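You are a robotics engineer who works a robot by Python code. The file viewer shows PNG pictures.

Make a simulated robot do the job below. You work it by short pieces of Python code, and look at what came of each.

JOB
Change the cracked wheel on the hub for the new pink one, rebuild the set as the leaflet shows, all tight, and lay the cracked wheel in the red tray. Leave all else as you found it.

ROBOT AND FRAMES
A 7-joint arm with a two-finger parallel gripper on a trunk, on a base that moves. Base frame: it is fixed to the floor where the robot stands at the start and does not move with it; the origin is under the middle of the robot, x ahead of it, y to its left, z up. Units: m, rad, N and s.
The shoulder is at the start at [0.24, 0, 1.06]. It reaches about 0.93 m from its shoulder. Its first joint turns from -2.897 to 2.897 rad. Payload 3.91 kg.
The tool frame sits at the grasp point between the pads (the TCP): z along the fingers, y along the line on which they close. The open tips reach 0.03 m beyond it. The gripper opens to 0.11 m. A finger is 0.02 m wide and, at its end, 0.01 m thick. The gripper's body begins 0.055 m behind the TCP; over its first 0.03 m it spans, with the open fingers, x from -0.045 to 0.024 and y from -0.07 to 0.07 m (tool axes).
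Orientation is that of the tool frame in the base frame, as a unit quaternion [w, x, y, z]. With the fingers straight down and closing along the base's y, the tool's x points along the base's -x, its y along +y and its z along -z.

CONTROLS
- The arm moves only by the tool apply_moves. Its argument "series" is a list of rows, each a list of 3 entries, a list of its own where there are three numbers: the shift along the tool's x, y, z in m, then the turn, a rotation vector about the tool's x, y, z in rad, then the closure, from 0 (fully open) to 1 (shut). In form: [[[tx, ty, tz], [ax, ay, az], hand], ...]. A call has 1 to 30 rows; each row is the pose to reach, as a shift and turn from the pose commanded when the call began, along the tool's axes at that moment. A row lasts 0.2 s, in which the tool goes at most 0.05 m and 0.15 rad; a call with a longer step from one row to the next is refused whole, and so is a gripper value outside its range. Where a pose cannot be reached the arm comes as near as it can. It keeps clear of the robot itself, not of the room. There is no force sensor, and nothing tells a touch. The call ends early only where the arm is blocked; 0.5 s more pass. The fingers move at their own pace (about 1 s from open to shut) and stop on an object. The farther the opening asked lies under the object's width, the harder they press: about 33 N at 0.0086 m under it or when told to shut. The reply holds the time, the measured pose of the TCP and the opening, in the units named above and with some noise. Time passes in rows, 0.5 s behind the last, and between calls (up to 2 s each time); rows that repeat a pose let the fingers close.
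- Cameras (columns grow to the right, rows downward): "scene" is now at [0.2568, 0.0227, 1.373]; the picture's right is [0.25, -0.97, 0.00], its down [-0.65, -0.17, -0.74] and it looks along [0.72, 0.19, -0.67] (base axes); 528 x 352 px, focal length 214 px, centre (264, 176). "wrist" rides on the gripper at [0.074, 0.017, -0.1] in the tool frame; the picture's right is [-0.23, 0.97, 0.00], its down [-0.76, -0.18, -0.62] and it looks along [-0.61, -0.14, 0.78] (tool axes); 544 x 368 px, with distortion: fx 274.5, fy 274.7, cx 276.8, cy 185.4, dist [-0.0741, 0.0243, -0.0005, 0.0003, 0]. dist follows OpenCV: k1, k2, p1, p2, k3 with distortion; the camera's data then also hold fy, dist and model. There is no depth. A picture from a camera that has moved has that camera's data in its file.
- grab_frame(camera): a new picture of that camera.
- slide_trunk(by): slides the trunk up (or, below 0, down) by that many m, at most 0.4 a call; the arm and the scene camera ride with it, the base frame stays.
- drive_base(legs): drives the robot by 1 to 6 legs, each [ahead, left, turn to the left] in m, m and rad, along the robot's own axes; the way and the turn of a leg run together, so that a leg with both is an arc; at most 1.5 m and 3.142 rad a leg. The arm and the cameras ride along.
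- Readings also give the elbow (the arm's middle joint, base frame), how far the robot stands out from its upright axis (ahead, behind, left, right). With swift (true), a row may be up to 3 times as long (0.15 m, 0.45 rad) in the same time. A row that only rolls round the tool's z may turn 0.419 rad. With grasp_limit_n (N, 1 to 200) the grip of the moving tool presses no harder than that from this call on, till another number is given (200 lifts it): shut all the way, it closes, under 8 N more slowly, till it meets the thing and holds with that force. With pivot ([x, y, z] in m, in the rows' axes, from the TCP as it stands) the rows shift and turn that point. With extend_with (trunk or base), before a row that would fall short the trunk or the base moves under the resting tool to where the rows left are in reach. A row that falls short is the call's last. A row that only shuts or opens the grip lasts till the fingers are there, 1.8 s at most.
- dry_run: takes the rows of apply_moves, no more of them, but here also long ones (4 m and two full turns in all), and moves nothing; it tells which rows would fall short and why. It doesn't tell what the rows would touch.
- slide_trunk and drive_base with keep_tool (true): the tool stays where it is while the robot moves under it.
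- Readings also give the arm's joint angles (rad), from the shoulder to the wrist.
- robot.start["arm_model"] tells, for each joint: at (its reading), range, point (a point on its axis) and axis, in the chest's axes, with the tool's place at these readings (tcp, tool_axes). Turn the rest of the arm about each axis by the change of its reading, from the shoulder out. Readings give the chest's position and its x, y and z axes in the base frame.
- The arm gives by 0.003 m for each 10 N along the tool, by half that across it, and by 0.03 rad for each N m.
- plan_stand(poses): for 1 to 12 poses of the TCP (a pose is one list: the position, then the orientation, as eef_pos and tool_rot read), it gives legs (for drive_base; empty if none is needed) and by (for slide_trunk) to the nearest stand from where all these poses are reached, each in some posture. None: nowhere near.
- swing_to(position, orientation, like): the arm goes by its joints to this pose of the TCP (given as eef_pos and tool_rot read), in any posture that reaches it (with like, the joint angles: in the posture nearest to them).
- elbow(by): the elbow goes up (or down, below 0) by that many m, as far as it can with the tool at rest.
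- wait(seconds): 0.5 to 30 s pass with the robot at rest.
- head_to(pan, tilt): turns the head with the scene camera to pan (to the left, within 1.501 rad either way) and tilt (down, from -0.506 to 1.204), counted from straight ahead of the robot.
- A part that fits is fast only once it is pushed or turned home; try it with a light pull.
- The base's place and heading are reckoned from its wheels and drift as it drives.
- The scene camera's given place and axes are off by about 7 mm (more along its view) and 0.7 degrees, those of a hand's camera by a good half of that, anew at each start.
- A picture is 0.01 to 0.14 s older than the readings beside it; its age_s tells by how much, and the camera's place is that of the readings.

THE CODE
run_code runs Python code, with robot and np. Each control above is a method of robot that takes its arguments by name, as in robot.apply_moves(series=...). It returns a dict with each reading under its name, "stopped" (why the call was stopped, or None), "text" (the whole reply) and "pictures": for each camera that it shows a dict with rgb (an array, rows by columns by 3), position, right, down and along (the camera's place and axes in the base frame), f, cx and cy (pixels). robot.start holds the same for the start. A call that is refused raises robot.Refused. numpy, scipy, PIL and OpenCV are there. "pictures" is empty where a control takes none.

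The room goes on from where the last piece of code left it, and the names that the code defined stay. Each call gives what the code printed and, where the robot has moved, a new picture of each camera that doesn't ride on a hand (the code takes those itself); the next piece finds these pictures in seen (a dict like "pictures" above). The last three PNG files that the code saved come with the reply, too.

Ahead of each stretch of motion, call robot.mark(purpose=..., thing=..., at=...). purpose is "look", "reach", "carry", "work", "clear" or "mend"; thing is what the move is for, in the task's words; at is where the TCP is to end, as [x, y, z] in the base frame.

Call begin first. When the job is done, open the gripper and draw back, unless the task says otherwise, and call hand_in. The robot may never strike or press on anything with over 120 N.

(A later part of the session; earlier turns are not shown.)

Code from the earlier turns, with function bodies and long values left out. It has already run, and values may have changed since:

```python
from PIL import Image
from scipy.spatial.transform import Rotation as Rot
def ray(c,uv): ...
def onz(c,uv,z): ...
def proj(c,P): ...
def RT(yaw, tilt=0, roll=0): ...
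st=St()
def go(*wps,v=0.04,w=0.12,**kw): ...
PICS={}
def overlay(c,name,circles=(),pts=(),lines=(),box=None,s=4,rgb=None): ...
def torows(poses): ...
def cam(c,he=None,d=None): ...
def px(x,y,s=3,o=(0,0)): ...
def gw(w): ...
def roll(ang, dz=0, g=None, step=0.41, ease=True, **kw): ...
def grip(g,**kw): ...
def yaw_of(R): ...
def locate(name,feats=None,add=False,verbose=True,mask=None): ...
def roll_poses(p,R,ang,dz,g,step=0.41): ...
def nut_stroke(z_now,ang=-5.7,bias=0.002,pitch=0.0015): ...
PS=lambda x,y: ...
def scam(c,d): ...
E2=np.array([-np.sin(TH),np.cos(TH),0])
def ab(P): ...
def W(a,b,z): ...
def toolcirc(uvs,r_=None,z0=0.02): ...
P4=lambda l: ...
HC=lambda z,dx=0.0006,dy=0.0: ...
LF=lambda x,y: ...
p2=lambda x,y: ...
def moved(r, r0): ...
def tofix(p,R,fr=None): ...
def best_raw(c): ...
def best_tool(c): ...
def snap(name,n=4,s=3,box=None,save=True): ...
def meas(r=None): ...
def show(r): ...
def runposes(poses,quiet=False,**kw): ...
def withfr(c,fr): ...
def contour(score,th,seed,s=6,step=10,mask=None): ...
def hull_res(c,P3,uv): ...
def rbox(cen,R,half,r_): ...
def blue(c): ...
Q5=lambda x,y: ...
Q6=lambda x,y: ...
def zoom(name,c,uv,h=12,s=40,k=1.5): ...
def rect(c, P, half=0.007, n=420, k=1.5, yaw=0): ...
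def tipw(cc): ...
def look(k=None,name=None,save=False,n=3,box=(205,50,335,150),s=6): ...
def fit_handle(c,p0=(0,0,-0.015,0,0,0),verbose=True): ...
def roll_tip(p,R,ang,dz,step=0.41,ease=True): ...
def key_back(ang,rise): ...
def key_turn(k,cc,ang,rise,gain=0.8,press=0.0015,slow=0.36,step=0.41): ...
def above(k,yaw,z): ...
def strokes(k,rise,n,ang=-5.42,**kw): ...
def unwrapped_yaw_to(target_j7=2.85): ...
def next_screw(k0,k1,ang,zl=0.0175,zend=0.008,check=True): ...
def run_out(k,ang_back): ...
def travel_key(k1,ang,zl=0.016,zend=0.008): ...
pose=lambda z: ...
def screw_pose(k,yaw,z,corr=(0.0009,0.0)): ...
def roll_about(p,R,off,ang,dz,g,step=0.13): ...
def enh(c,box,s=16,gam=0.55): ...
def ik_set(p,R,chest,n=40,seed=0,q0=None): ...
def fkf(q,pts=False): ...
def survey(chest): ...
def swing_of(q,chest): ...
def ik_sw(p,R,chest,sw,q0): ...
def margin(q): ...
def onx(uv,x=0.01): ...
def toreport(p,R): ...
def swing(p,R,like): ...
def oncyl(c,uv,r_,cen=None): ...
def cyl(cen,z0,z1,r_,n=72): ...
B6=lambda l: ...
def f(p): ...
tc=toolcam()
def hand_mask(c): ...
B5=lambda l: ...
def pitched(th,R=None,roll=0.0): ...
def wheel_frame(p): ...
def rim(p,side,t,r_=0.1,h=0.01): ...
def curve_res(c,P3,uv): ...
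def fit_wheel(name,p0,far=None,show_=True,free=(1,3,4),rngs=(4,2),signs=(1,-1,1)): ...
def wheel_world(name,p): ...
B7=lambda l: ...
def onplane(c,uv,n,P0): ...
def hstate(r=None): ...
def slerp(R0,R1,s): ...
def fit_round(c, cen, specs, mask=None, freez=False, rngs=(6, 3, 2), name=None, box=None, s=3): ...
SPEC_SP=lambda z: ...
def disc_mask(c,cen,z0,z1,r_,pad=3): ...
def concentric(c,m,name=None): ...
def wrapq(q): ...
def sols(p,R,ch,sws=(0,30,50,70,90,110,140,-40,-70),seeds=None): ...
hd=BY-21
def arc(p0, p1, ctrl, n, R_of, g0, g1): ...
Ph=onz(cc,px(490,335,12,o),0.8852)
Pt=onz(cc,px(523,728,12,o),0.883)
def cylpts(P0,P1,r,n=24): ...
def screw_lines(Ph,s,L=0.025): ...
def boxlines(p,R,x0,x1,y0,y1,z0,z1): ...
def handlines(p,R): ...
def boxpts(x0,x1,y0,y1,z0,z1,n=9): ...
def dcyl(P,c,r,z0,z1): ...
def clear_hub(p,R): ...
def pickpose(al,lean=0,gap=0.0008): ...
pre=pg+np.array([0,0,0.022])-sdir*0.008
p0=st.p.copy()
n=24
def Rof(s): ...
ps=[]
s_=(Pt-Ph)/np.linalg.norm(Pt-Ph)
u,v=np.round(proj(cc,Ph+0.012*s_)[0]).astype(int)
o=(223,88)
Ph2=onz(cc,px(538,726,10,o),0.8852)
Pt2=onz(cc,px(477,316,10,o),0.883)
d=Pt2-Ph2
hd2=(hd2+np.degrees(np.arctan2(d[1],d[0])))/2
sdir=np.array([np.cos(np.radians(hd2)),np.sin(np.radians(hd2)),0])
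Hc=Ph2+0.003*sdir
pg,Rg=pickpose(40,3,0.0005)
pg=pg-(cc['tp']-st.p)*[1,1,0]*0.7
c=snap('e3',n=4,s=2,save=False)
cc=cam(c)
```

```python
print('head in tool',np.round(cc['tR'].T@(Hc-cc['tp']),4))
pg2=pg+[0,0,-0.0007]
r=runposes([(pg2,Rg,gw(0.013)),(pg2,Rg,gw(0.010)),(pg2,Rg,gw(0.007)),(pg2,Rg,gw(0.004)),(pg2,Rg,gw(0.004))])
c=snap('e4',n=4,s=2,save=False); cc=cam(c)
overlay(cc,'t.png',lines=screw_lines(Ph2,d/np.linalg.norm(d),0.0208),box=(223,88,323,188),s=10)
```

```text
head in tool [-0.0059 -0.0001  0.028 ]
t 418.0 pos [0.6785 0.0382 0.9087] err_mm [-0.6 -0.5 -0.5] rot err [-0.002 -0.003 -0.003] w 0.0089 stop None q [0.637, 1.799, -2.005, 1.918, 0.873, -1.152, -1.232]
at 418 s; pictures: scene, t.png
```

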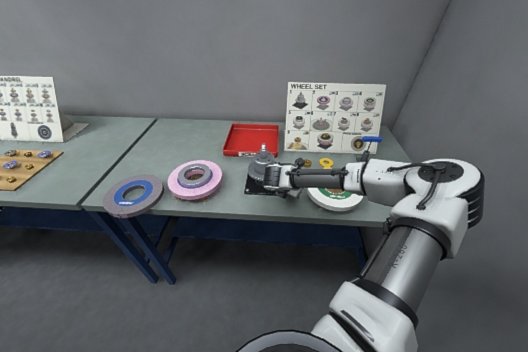

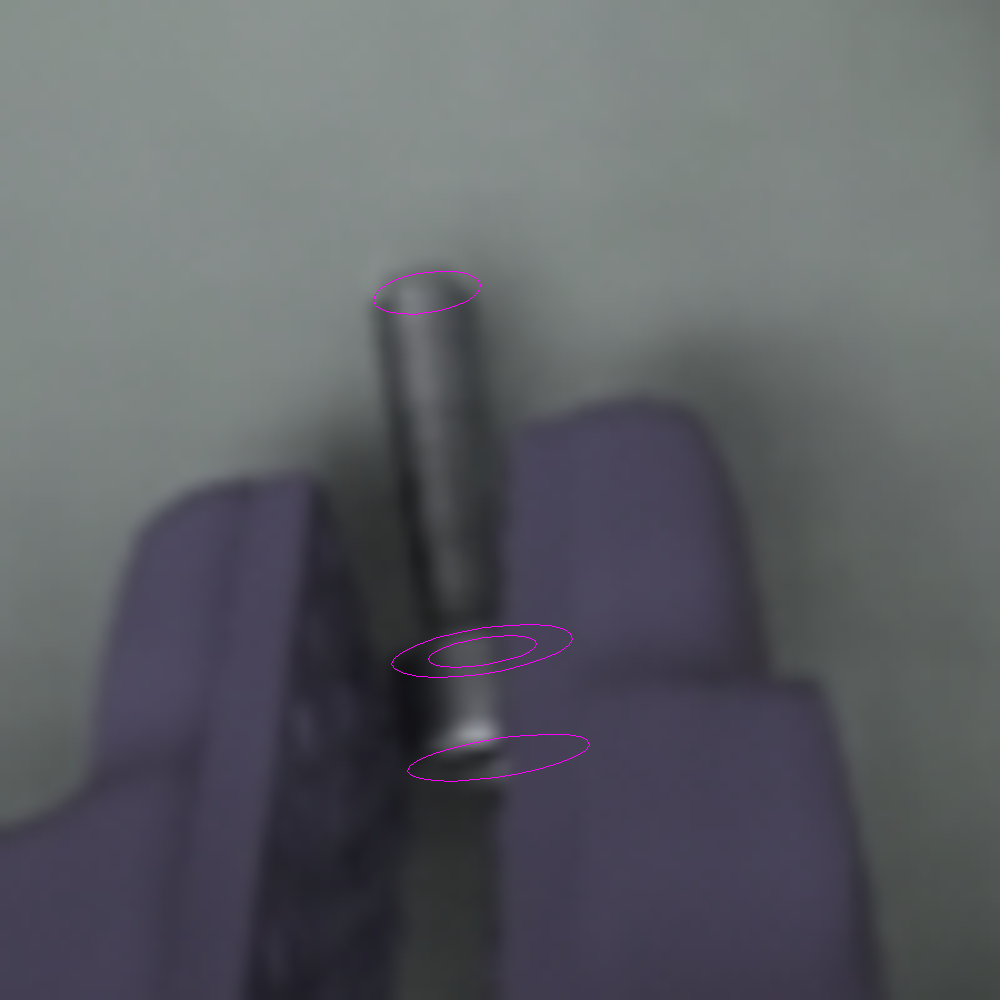

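```python
sw_=d/np.linalg.norm(d)
SH=cc['tR'].T@(Ph2-cc['tp']); SS=cc['tR'].T@sw_; print('head top in tool',SH,'axis',SS)
r=go((pg2+[0,0,0.006],Rg,None,0.006),(pg2+[0,0,0.05]-sdir*0.01-np.r_[E2[:2],0]*0.008,Rg,None,0.022))
c=snap('e5',n=4,s=2,save=False)
tc5=dict(tc); tc5['rgb']=c['rgb']
overlay(tc5,'t.png',lines=screw_lines(SH,SS,0.021),box=(223,88,323,188),s=10)
```

```text
head top in tool [-0.0081  0.0003  0.0248] axis [0.7093 0.0042 0.7049]
t 419.2 pos [0.6699 0.0333 0.9597] err_mm [-1.2 -0.7  0.5] rot err [-0.002 -0.003 -0.003] w 0.0089 stop None q [0.689, 1.902, -1.925, 1.981, 0.984, -1.162, -1.276]
at 419 s; pictures: scene, t.png
```

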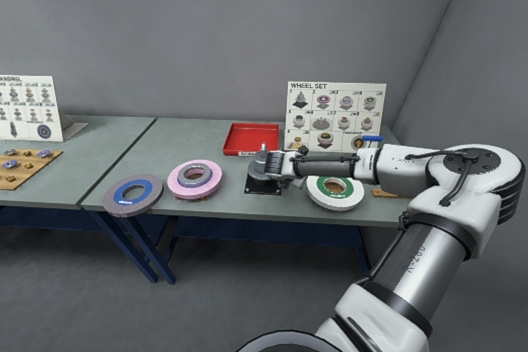

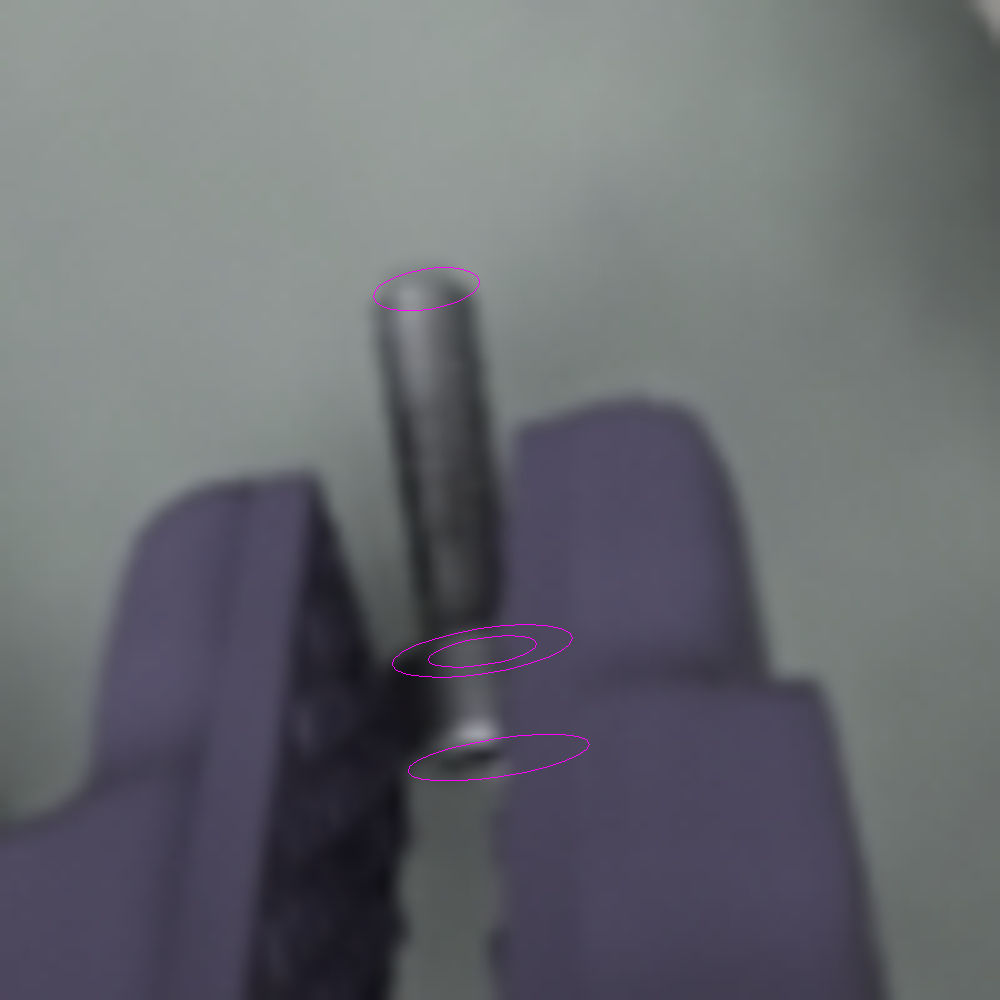

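```python
STIP=SH+0.0269*SS
FC=np.array([0.868,-0.3815]); HOLE=np.r_[FC+0.027*np.array([np.cos(np.radians(145.5)),np.sin(np.radians(145.5))]),0.890]
tl=np.degrees(np.arctan2(SS[0],SS[2])); hI=-32
RI=RT(hI,tl,0); print(RI@SS)
pI=HOLE+[0,0,0.022]-RI@STIP
p0=st.p.copy(); R0=st.R.copy()
def Rof(s):
    return Rot.from_rotvec(sdir*np.radians(3*(1-s))).as_matrix()@RT(hd2+(hI-hd2)*s,40+(tl-40)*s,-180*(1-s))
print(np.abs(Rof(0)-R0).max())
n=26
ps=arc(p0,pI,[p0+[-0.005,-0.06,0.11],pI+[-0.03,0.04,0.12]],n,lambda s:Rof(min(1,s*n/(n-2))),st.g,st.g)
print(np.min([clear_hub(p,R) for p,R,g in ps],0), max(np.linalg.norm(Rot.from_matrix(ps[i][1].T@ps[i+1][1]).as_rotvec()) for i in range(n-1)))
print([round((p+R@STIP)[2],3) for p,R,g in ps])
dr=robot.dry_run(series=torows(ps+[(pI-[0,0,0.03],RI,st.g)]))['text']; print(dr)
if 'every row' in dr:
    robot.mark(purpose='mend',thing='fallen flange screw',at=(pI-[0,0,0.03]).tolist())
    r=runposes(ps)
    c=snap('e6',n=6,s=2); cc=cam(c)
```

```text
[ 0.0022  0.0036 -1.    ]
2.220446049250313e-16
[60. 47. 71. 45.] 0.1372387715043341
[np.float64(0.948), np.float64(0.961), np.float64(0.972), np.float64(0.981), np.float64(0.988), np.float64(0.994), np.float64(0.999), np.float64(1.003), np.float64(1.005), np.float64(1.007), np.float64(1.008), np.float64(1.008), np.float64(1.007), np.float64(1.006), np.float64(1.004), np.float64(1.001), np.float64(0.997), np.float64(0.993), np.float64(0.988), np.float64(0.981), np.float64(0.974), np.float64(0.965), np.float64(0.954), np.float64(0.942), np.float64(0.928), np.float64(0.912)]
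every row is in reach
t 424.9 pos [ 0.8267 -0.354   0.9509] err_mm [1.  0.2 0.3] rot err [-0.004  0.001 -0.001] w 0.0089 stop None q [0.923, 1.33, -1.374, 1.082, 0.716, -1.038, 0.822]
at 425 s; pictures: scene, e6.png
```

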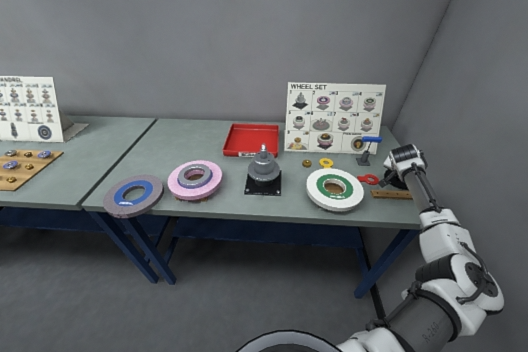

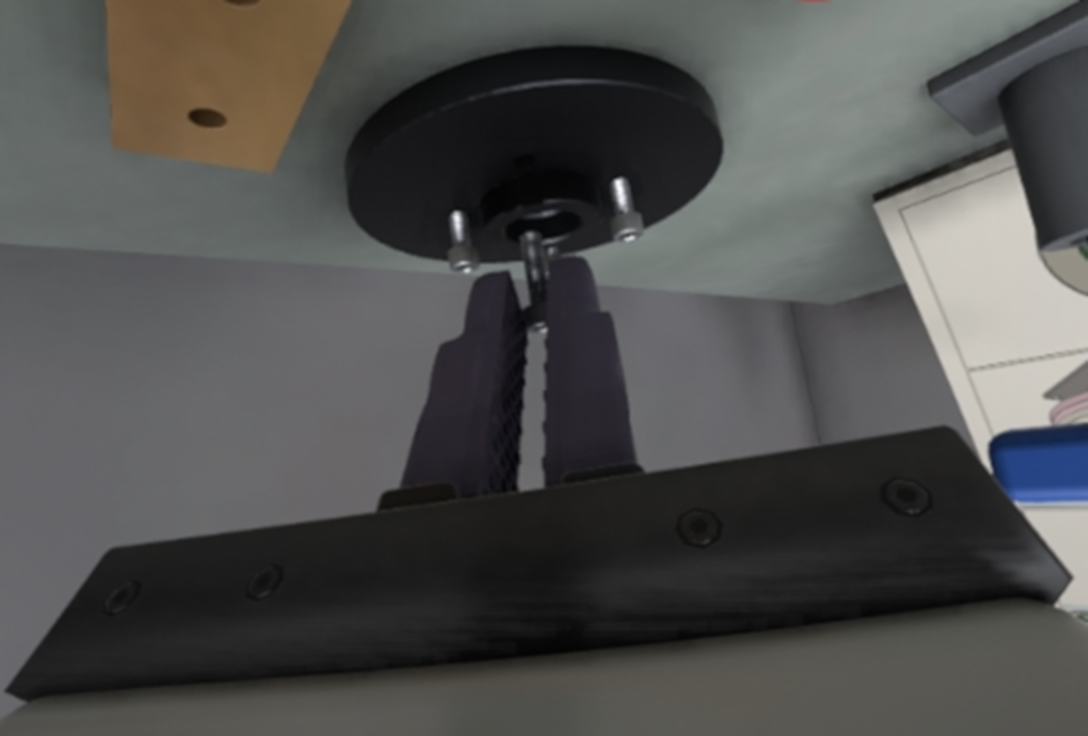

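```python
c=snap('e6',n=16,save=False); cc=cam(c)
g=(255*(c['rgb']/255.)**0.5).astype(np.uint8)
circ=[(FC[0],FC[1],0.88,0.06),(FC[0],FC[1],0.89,0.06),(FC[0],FC[1],0.89,0.02),(FC[0],FC[1],0.8995,0.02)]+[(FC[0]+0.027*np.cos(np.radians(a)),FC[1]+0.027*np.sin(np.radians(a)),0.89,0.0035) for a in (145.5,55.5,235.5)]
overlay(cc,'t.png',circles=circ,box=(165,15,370,150),s=7,rgb=g)
Image.fromarray(enh(c,(215,65,330,140),s=12,gam=0.45)).save('t2.png')
```

```text
at 425 s; pictures: t.png, t2.png
```

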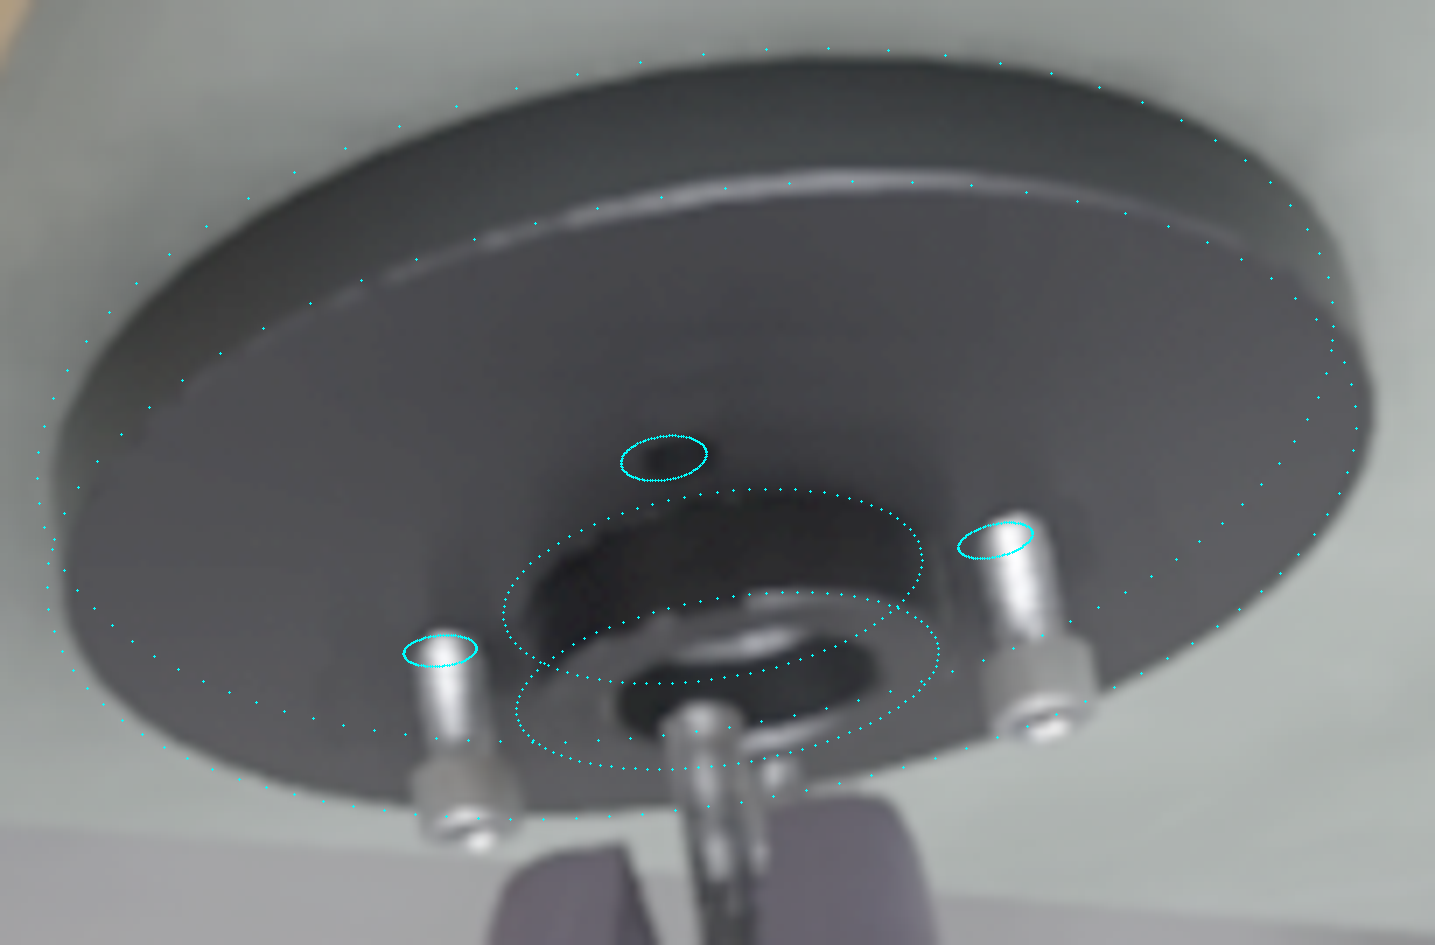

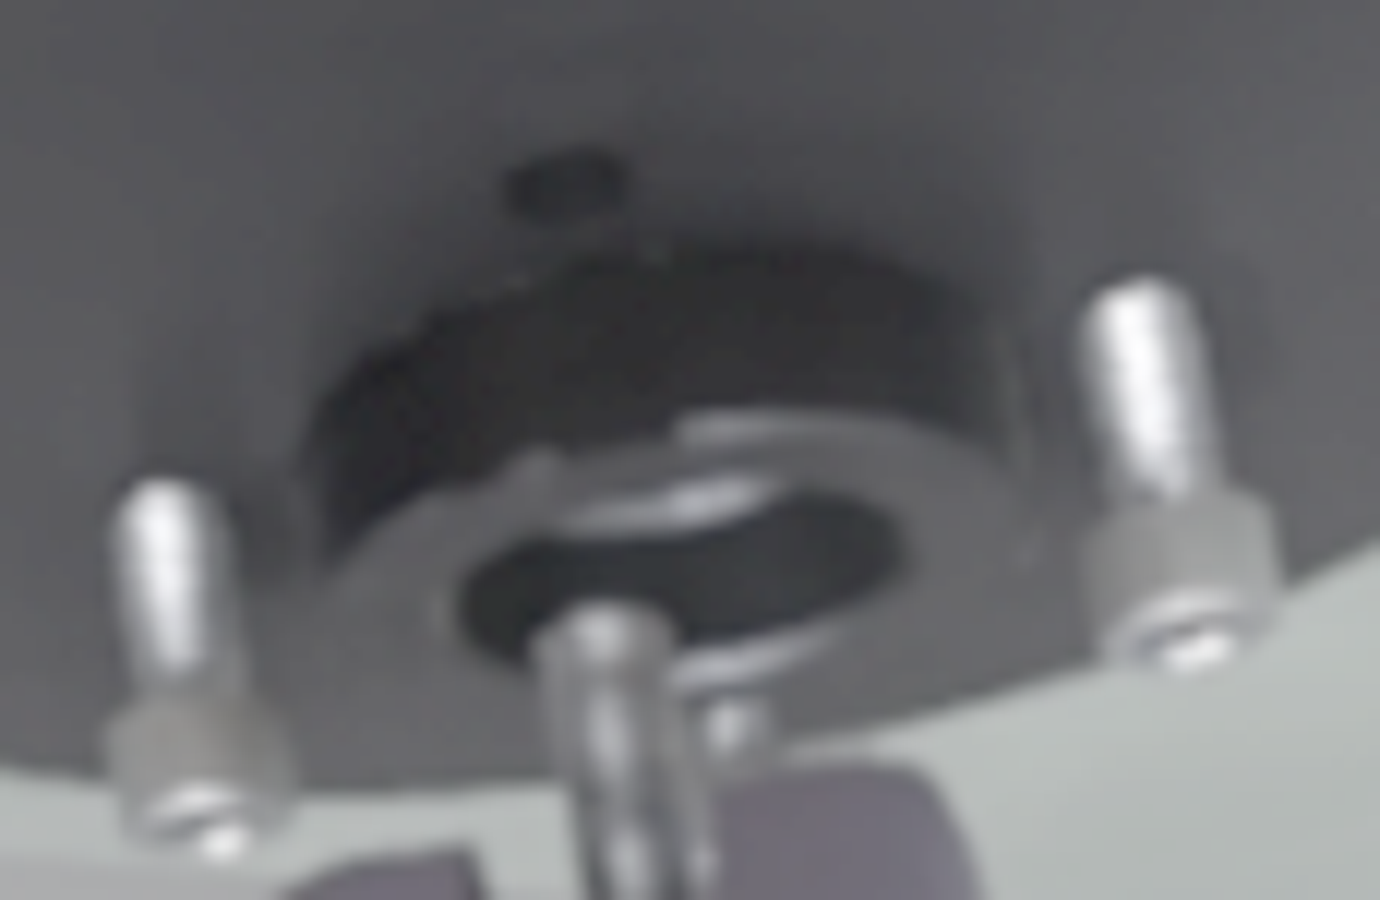

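```python
Hh=onz(cc,px(567,187,12,(215,65)),0.890); print('hole',Hh,np.round(1000*(Hh-HOLE),1))
for uv in [(172,508),(1140,305)]:
    P_=onz(cc,px(*uv,12,(215,65)),0.89); print(P_, np.linalg.norm(P_-Hh))
print('cam tool - cmd',np.round(1000*(cc['tp']-st.p),1), np.round(Rot.from_matrix(cc['tR']@st.R.T).as_rotvec(),4))
tc6=dict(tc); tc6['rgb']=(255*(c['rgb']/255.)**0.5).astype(np.uint8)
tipw_=cc['tp']+cc['tR']@STIP; dv=Hh+[0,0,0.003]-tipw_; print(np.round(dv*1000,1))
r=go((st.p+dv,None,None,0.008))
c=snap('e7',n=16,save=False); cc=cam(c)
g=(255*(c['rgb']/255.)**0.45).astype(np.uint8)
overlay(cc,'t.png',circles=[(Hh[0],Hh[1],0.89,0.0033)],lines=screw_lines(cc['tp']+cc['tR']@SH,cc['tR']@SS,0.0209)[3:],box=(235,95,295,145),s=20,rgb=g)
Image.fromarray(enh(c,(235,95,295,145),s=20,gam=0.45)).save('t2.png')
print('tip - hole',np.round(1000*(cc['tp']+cc['tR']@STIP-Hh),1))
```

```text
hole [ 0.847  -0.3655  0.89  ] [1.3 0.7 0. ]
[ 0.8529 -0.4025  0.89  ] 0.03743528935451258
[ 0.8828 -0.3566  0.89  ] 0.03685499168113707
cam tool - cmd [ 0.7 -0.2 -0.1] [-0.0034  0.0021  0.0003]
[  0.7   1.1 -18.9]
t 425.9 pos [ 0.8259 -0.3527  0.931 ] err_mm [-0.5  0.5 -0.7] rot err [-0.005  0.     0.001] w 0.0089 stop None q [0.916, 1.304, -1.379, 1.066, 0.689, -1.014, 0.827]
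tip - hole [-0.   0.   3.2]
at 426 s; pictures: scene, t.png, t2.png
```

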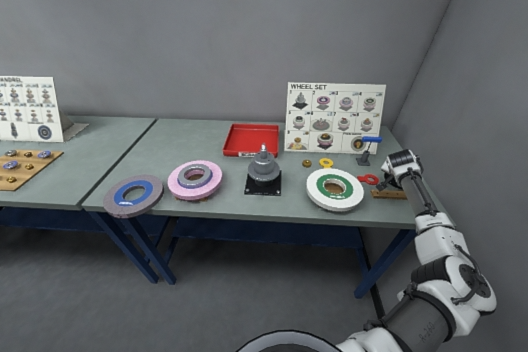

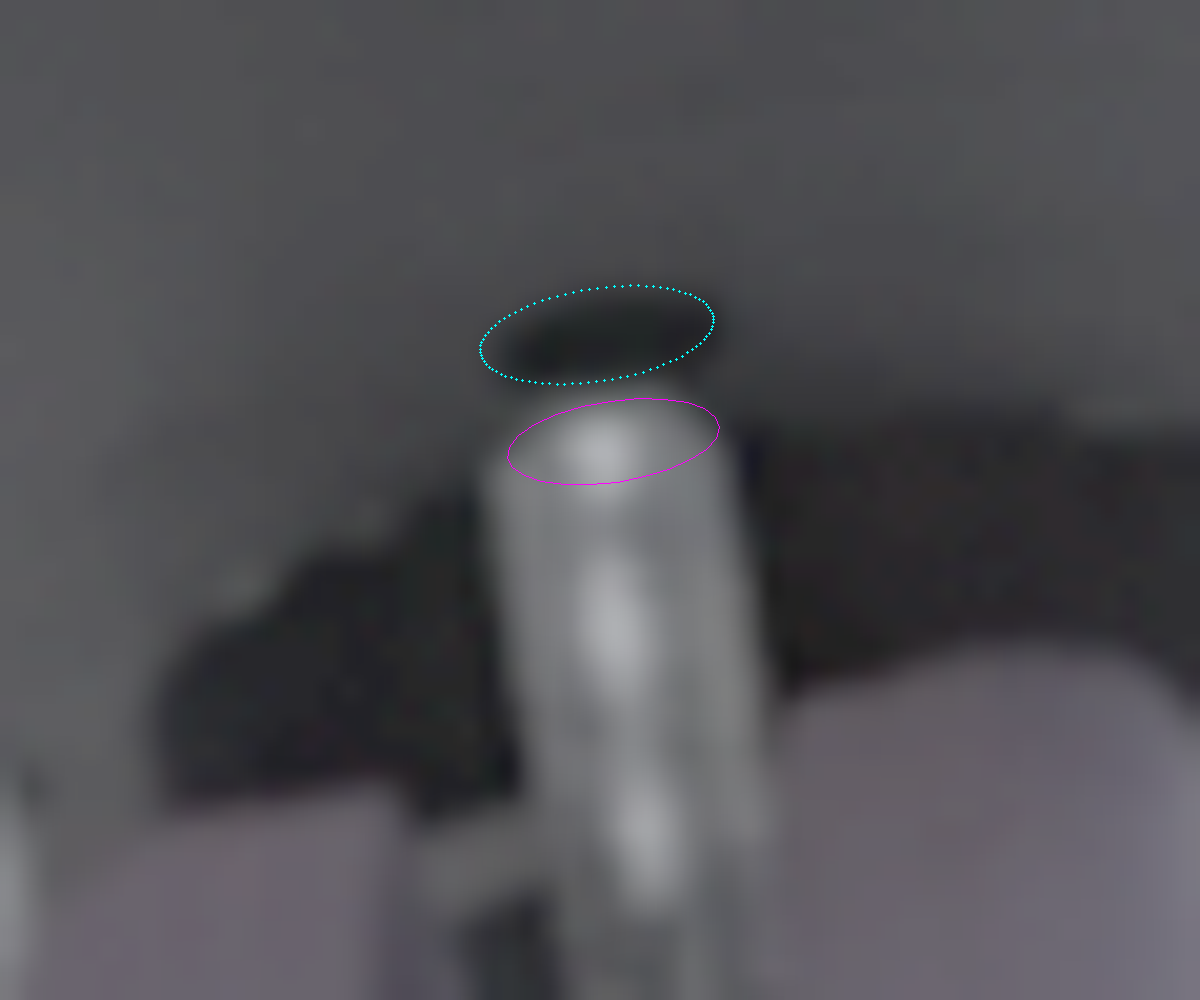

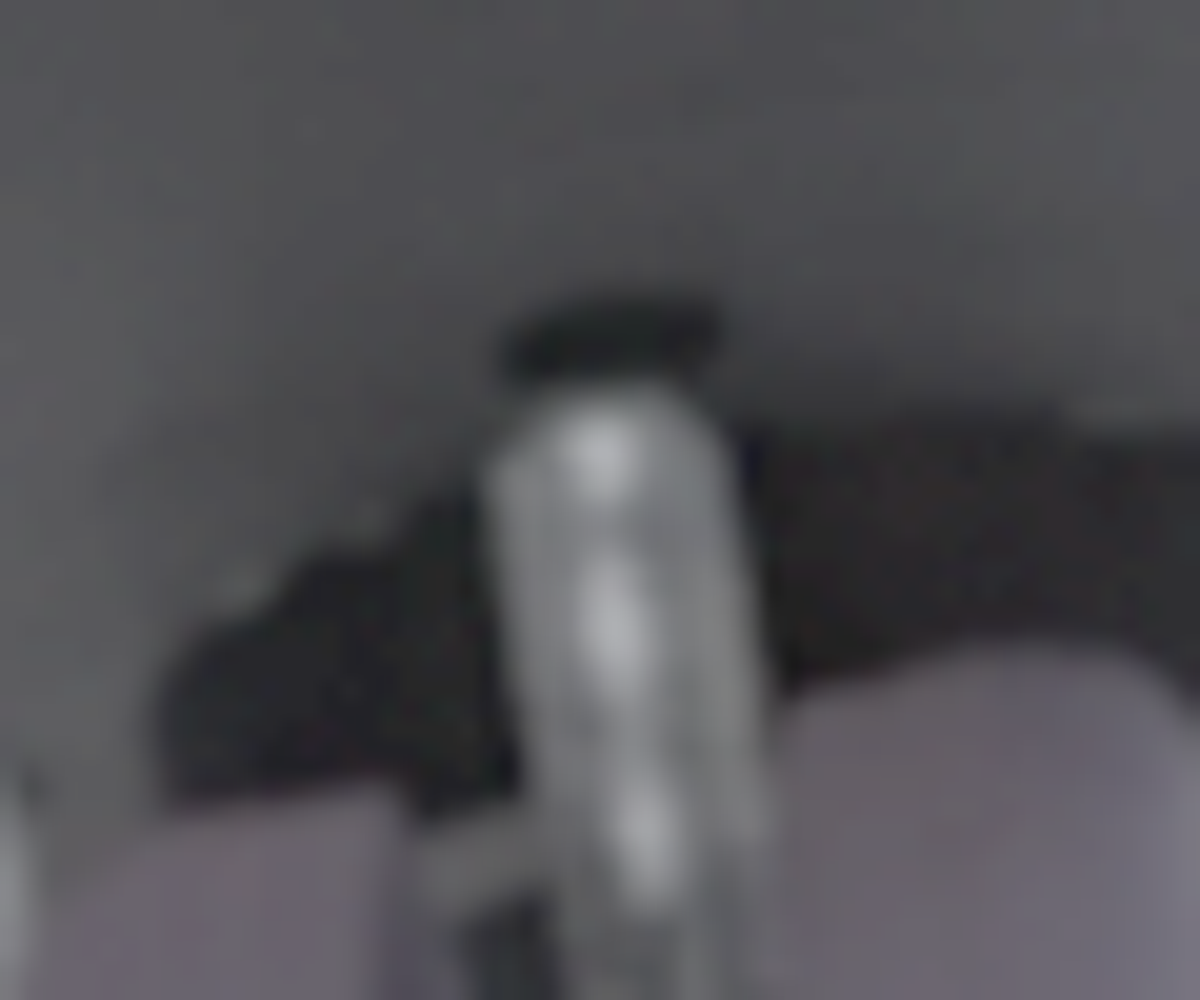

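```python
Hh2=onz(cc,px(612,340,20,(235,95)),0.890); print(np.round(1000*(Hh2-Hh),2))
tp_=cc['tp']+cc['tR']@STIP
tp2=onplane(cc,px(608,438,20,(235,95)),np.array(cc['along']),tp_); print(np.round(1000*(tp2-tp_),2))
STIP=cc['tR'].T@(tp2-cc['tp'])
dv=Hh2-tp2; print(np.round(dv*1000,2))
pA=st.p+dv*[1,1,0]
r=go((pA+[0,0,dv[2]+0.0012],None,None,0.002),(pA+[0,0,dv[2]-0.0022],None,None,0.0012))
c=snap('e8',n=16,save=False); cc=cam(c)
g=(255*(c['rgb']/255.)**0.45).astype(np.uint8)
overlay(cc,'t.png',circles=[(Hh2[0],Hh2[1],0.89,0.0033)],lines=screw_lines(cc['tp']+cc['tR']@SH,cc['tR']@SS,0.0209)[:],box=(230,100,300,175),s=14,rgb=g)
print('tip - hole',np.round(1000*(cc['tp']+cc['tR']@STIP-Hh2),1))
```

```text
[ 0.63 -0.    0.  ]
[-0.09 -0.08 -0.13]
[ 0.77  0.04 -3.06]
t 427.3 pos [ 0.8282 -0.3534  0.9304] err_mm [ 1.  -0.3  4. ] rot err [-0.001 -0.005  0.004] w 0.0089 stop None q [0.915, 1.299, -1.375, 1.061, 0.686, -1.004, 0.829]
tip - hole [ 0.3 -0.2  2.2]
at 427 s; pictures: scene, t.png
```

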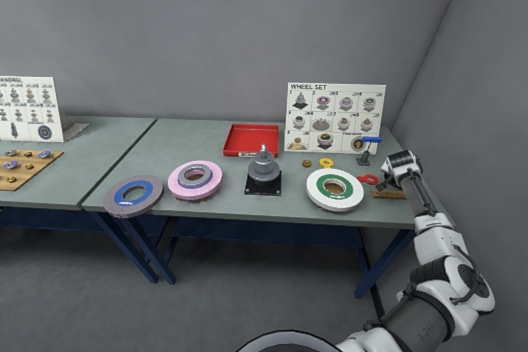

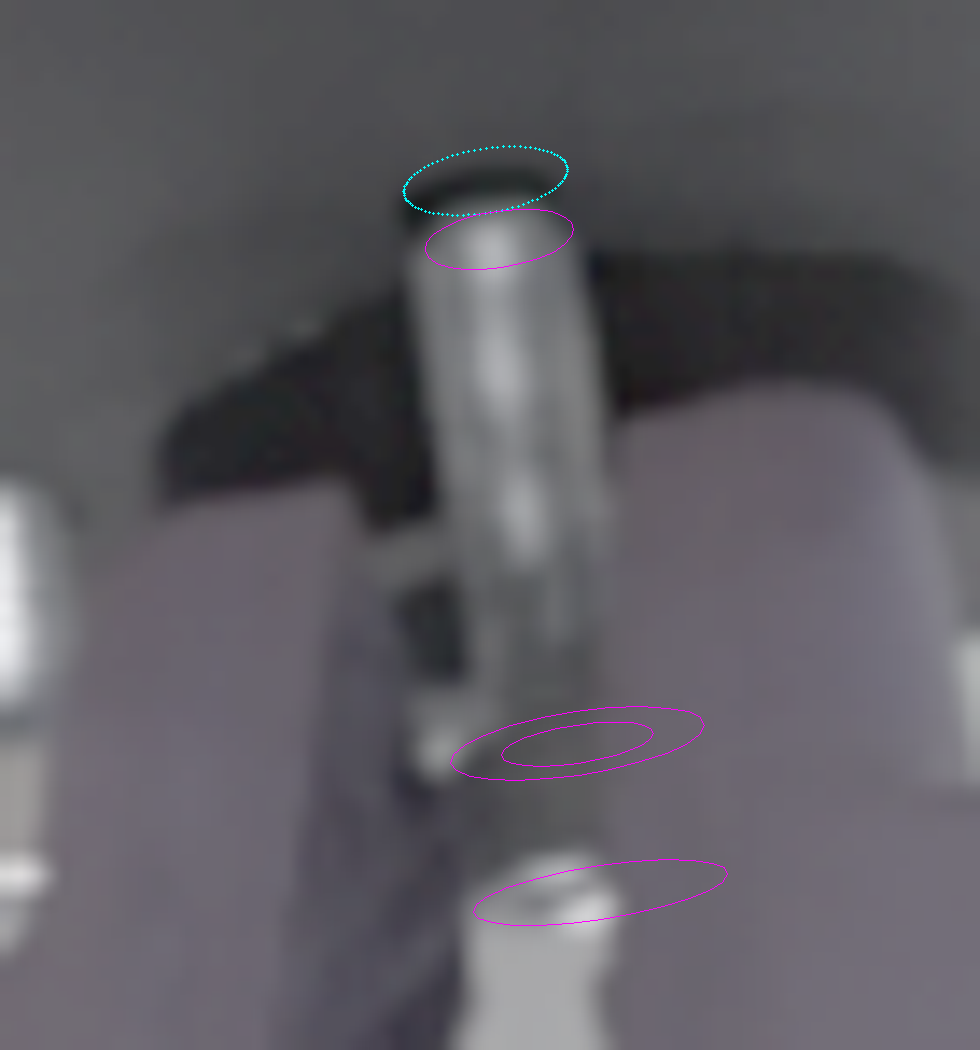

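```python
c6=cam(PICS['e6'])
for b_,t_ in [((172,508),(205,818)),((1140,305),(1193,642))]:
    B=onz(c6,px(*b_,12,(215,65)),0.89); o_,d_=ray(c6,px(*t_,12,(215,65)))
    t=((B-o_)[:2]@d_[:2])/(d_[:2]@d_[:2]); print(B,o_+t*d_)
circ=[(FC[0]+0.0012,FC[1]+0.0012,z,r_) for z,r_ in ((0.88,0.06),(0.89,0.06),(0.89,0.02),(0.8995,0.02))]
overlay(cc,'t.png',circles=circ,box=(160,55,380,190),s=7,rgb=g)
Image.fromarray(enh(c,(235,95,295,145),s=20,gam=0.45)).save('t2.png')
print(c['meas'][0],cc['tp'],st.p)
```

```text
[ 0.8529 -0.4025  0.89  ] [ 0.8526 -0.4028  0.9082]
[ 0.8828 -0.3566  0.89  ] [ 0.8826 -0.3571  0.9093]
[ 0.8284 -0.3549  0.9304] [ 0.8278 -0.3536  0.9308] [ 0.8272 -0.3531  0.9264]
at 427 s; pictures: t.png, t2.png
```

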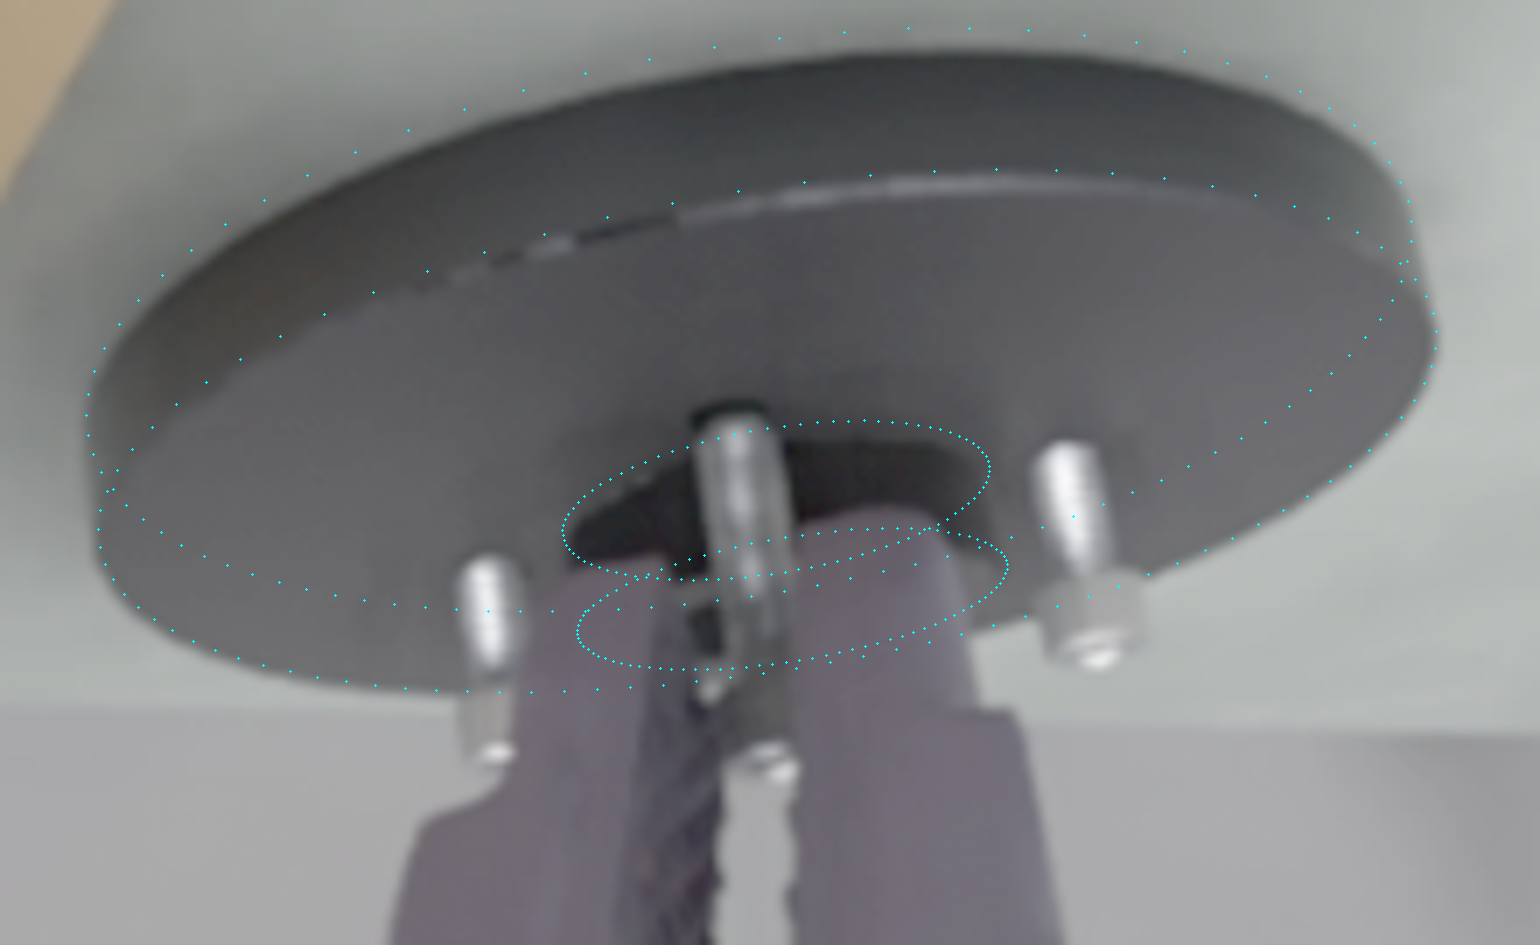

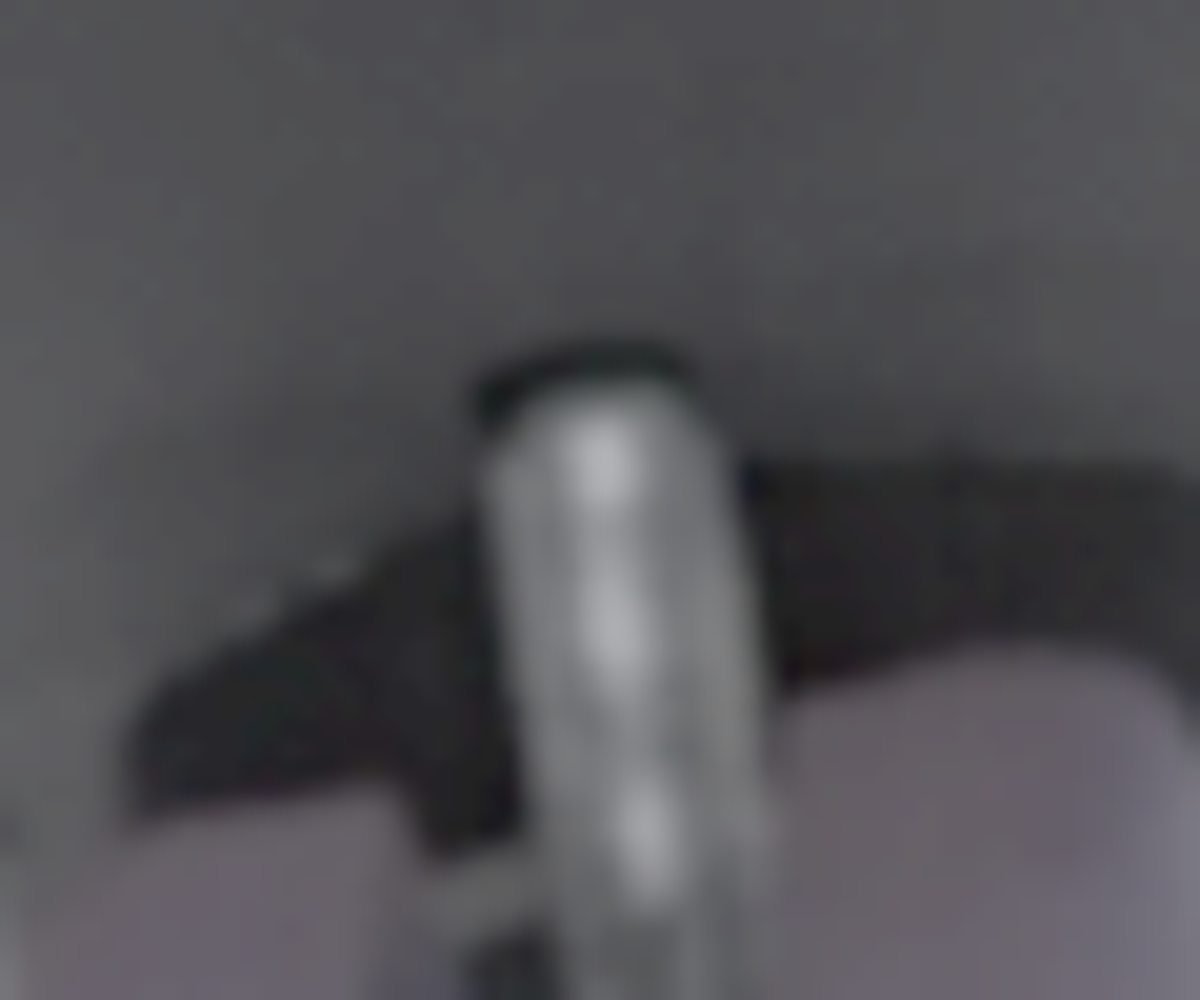

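```python
g6=(255*(PICS['e6']['rgb']/255.)**0.6).astype(np.uint8)
L=[]
for b_ in [(172,508),(1140,305)]:
    B=onz(c6,px(*b_,12,(215,65)),0.89)
    L+=cylpts(B,B+[0,0,0.012],0.003)[:1]+cylpts(B+[0,0,0.012],B+[0,0,0.018],0.005)
overlay(c6,'t.png',lines=L,box=(218,100,248,140),s=20,rgb=g6); a=np.array(Image.open('t.png'))
overlay(c6,'t.png',lines=L,box=(298,84,328,124),s=20,rgb=g6); b=np.array(Image.open('t.png'))
Image.fromarray(np.hstack([a,b])).save('t.png')
```

```text
at 427 s; pictures: t.png
```

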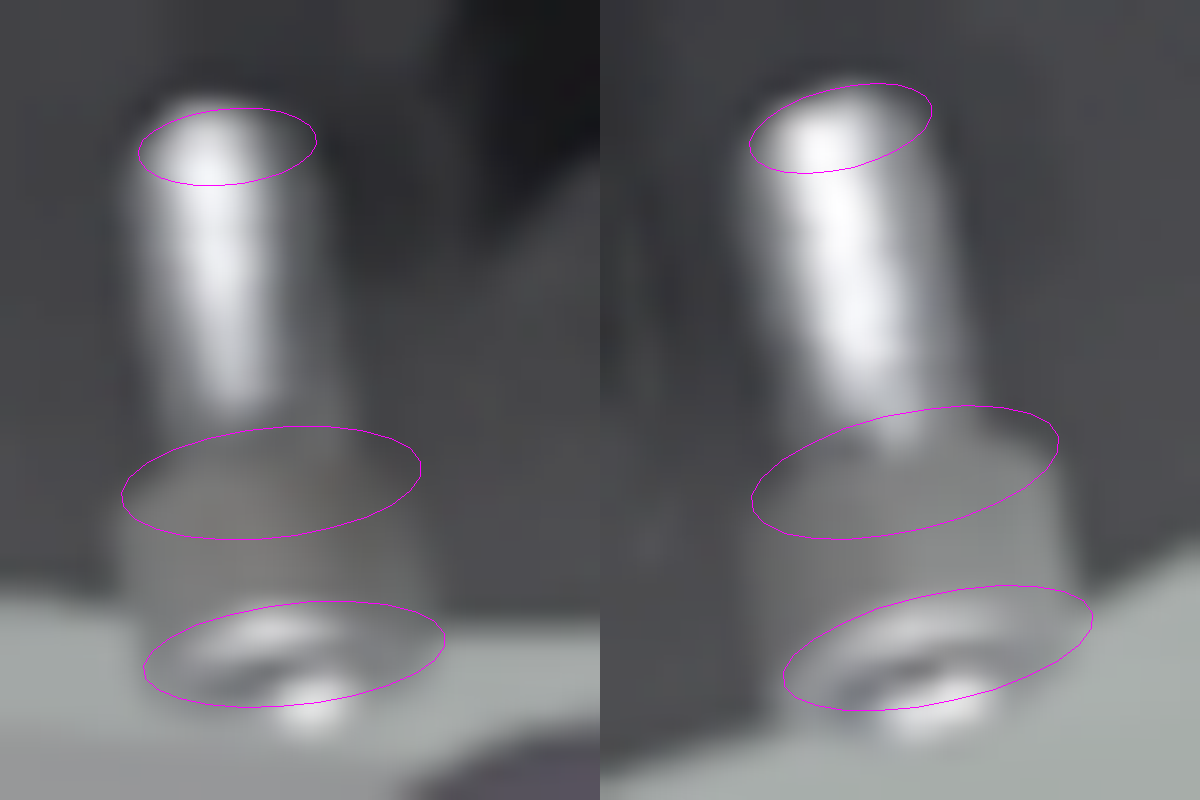

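```python
hv=np.array([np.cos(np.radians(hI)),np.sin(np.radians(hI)),0]); lv=np.array([-hv[1],hv[0],0])
print('image right in world',np.round(cc['right'],2),lv)
pB=st.p.copy()
sh=-0.0013*hv-0.0004*lv
r=runposes([(pB+[0,0,0.0036],st.R,st.g),(pB+sh*0.5+[0,0,0.0036],st.R,st.g),(pB+sh+[0,0,0.0034],st.R,st.g),(pB+sh+[0,0,0.002],st.R,st.g)])
c=snap('e9',n=16,save=False); cc=cam(c)
Image.fromarray(enh(c,(235,95,295,145),s=20,gam=0.45)).save('t2.png')
print('tip - hole',np.round(1000*(cc['tp']+cc['tR']@STIP-Hh2),1))
```

```text
image right in world [0.65 0.74 0.16] [0.5299 0.848  0.    ]
t 428.4 pos [ 0.8268 -0.3547  0.9296] err_mm [ 0.9 -1.9  1.2] rot err [ 0.003 -0.     0.002] w 0.0089 stop None q [0.916, 1.297, -1.372, 1.065, 0.689, -1.011, 0.824]
tip - hole [-1.2  0.2  1.5]
at 428 s; pictures: scene, t2.png
```

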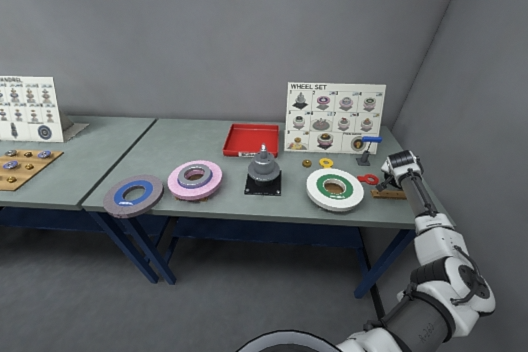

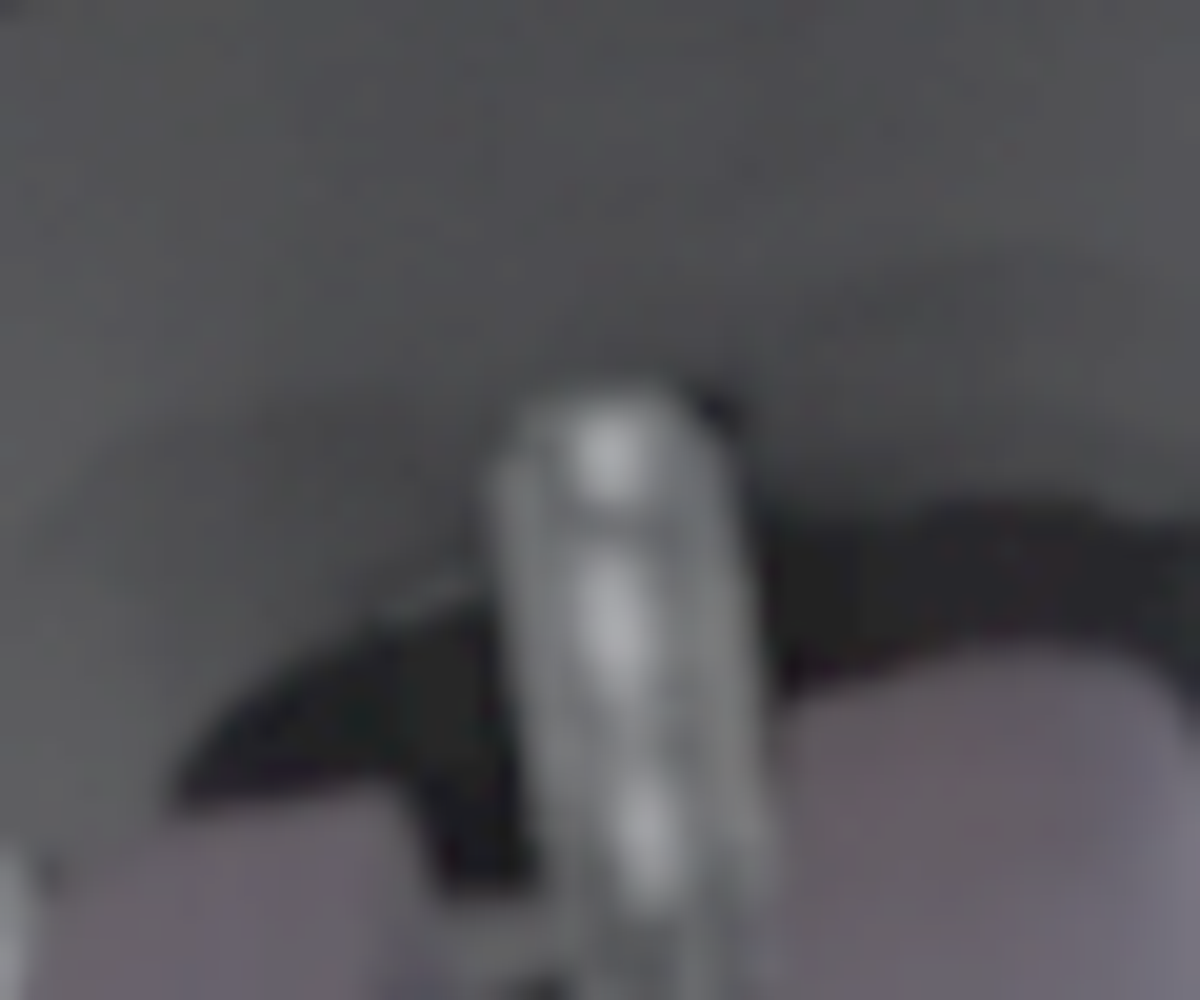

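```python
pC=st.p.copy()
r=runposes([(pC+0.0004*lv+[0,0,0.0003],st.R,st.g),(pC+0.0007*lv,st.R,st.g),(pC+0.0007*lv+[0,0,-0.001],st.R,st.g),(pC+0.0007*lv+[0,0,-0.002],st.R,st.g)])
c=snap('e10',n=16,save=False); cc=cam(c)
Image.fromarray(enh(c,(235,95,295,145),s=20,gam=0.45)).save('t2.png')
print('tip - hole',np.round(1000*(cc['tp']+cc['tR']@STIP-Hh2),1))
```

```text
t 429.5 pos [ 0.8262 -0.3508  0.9275] err_mm [-0.   1.4  1.1] rot err [ 0.001 -0.002 -0.   ] w 0.0089 stop None q [0.916, 1.293, -1.374, 1.066, 0.686, -1.011, 0.827]
tip - hole [-1.5  2.1 -1.2]
at 430 s; pictures: scene, t2.png
```

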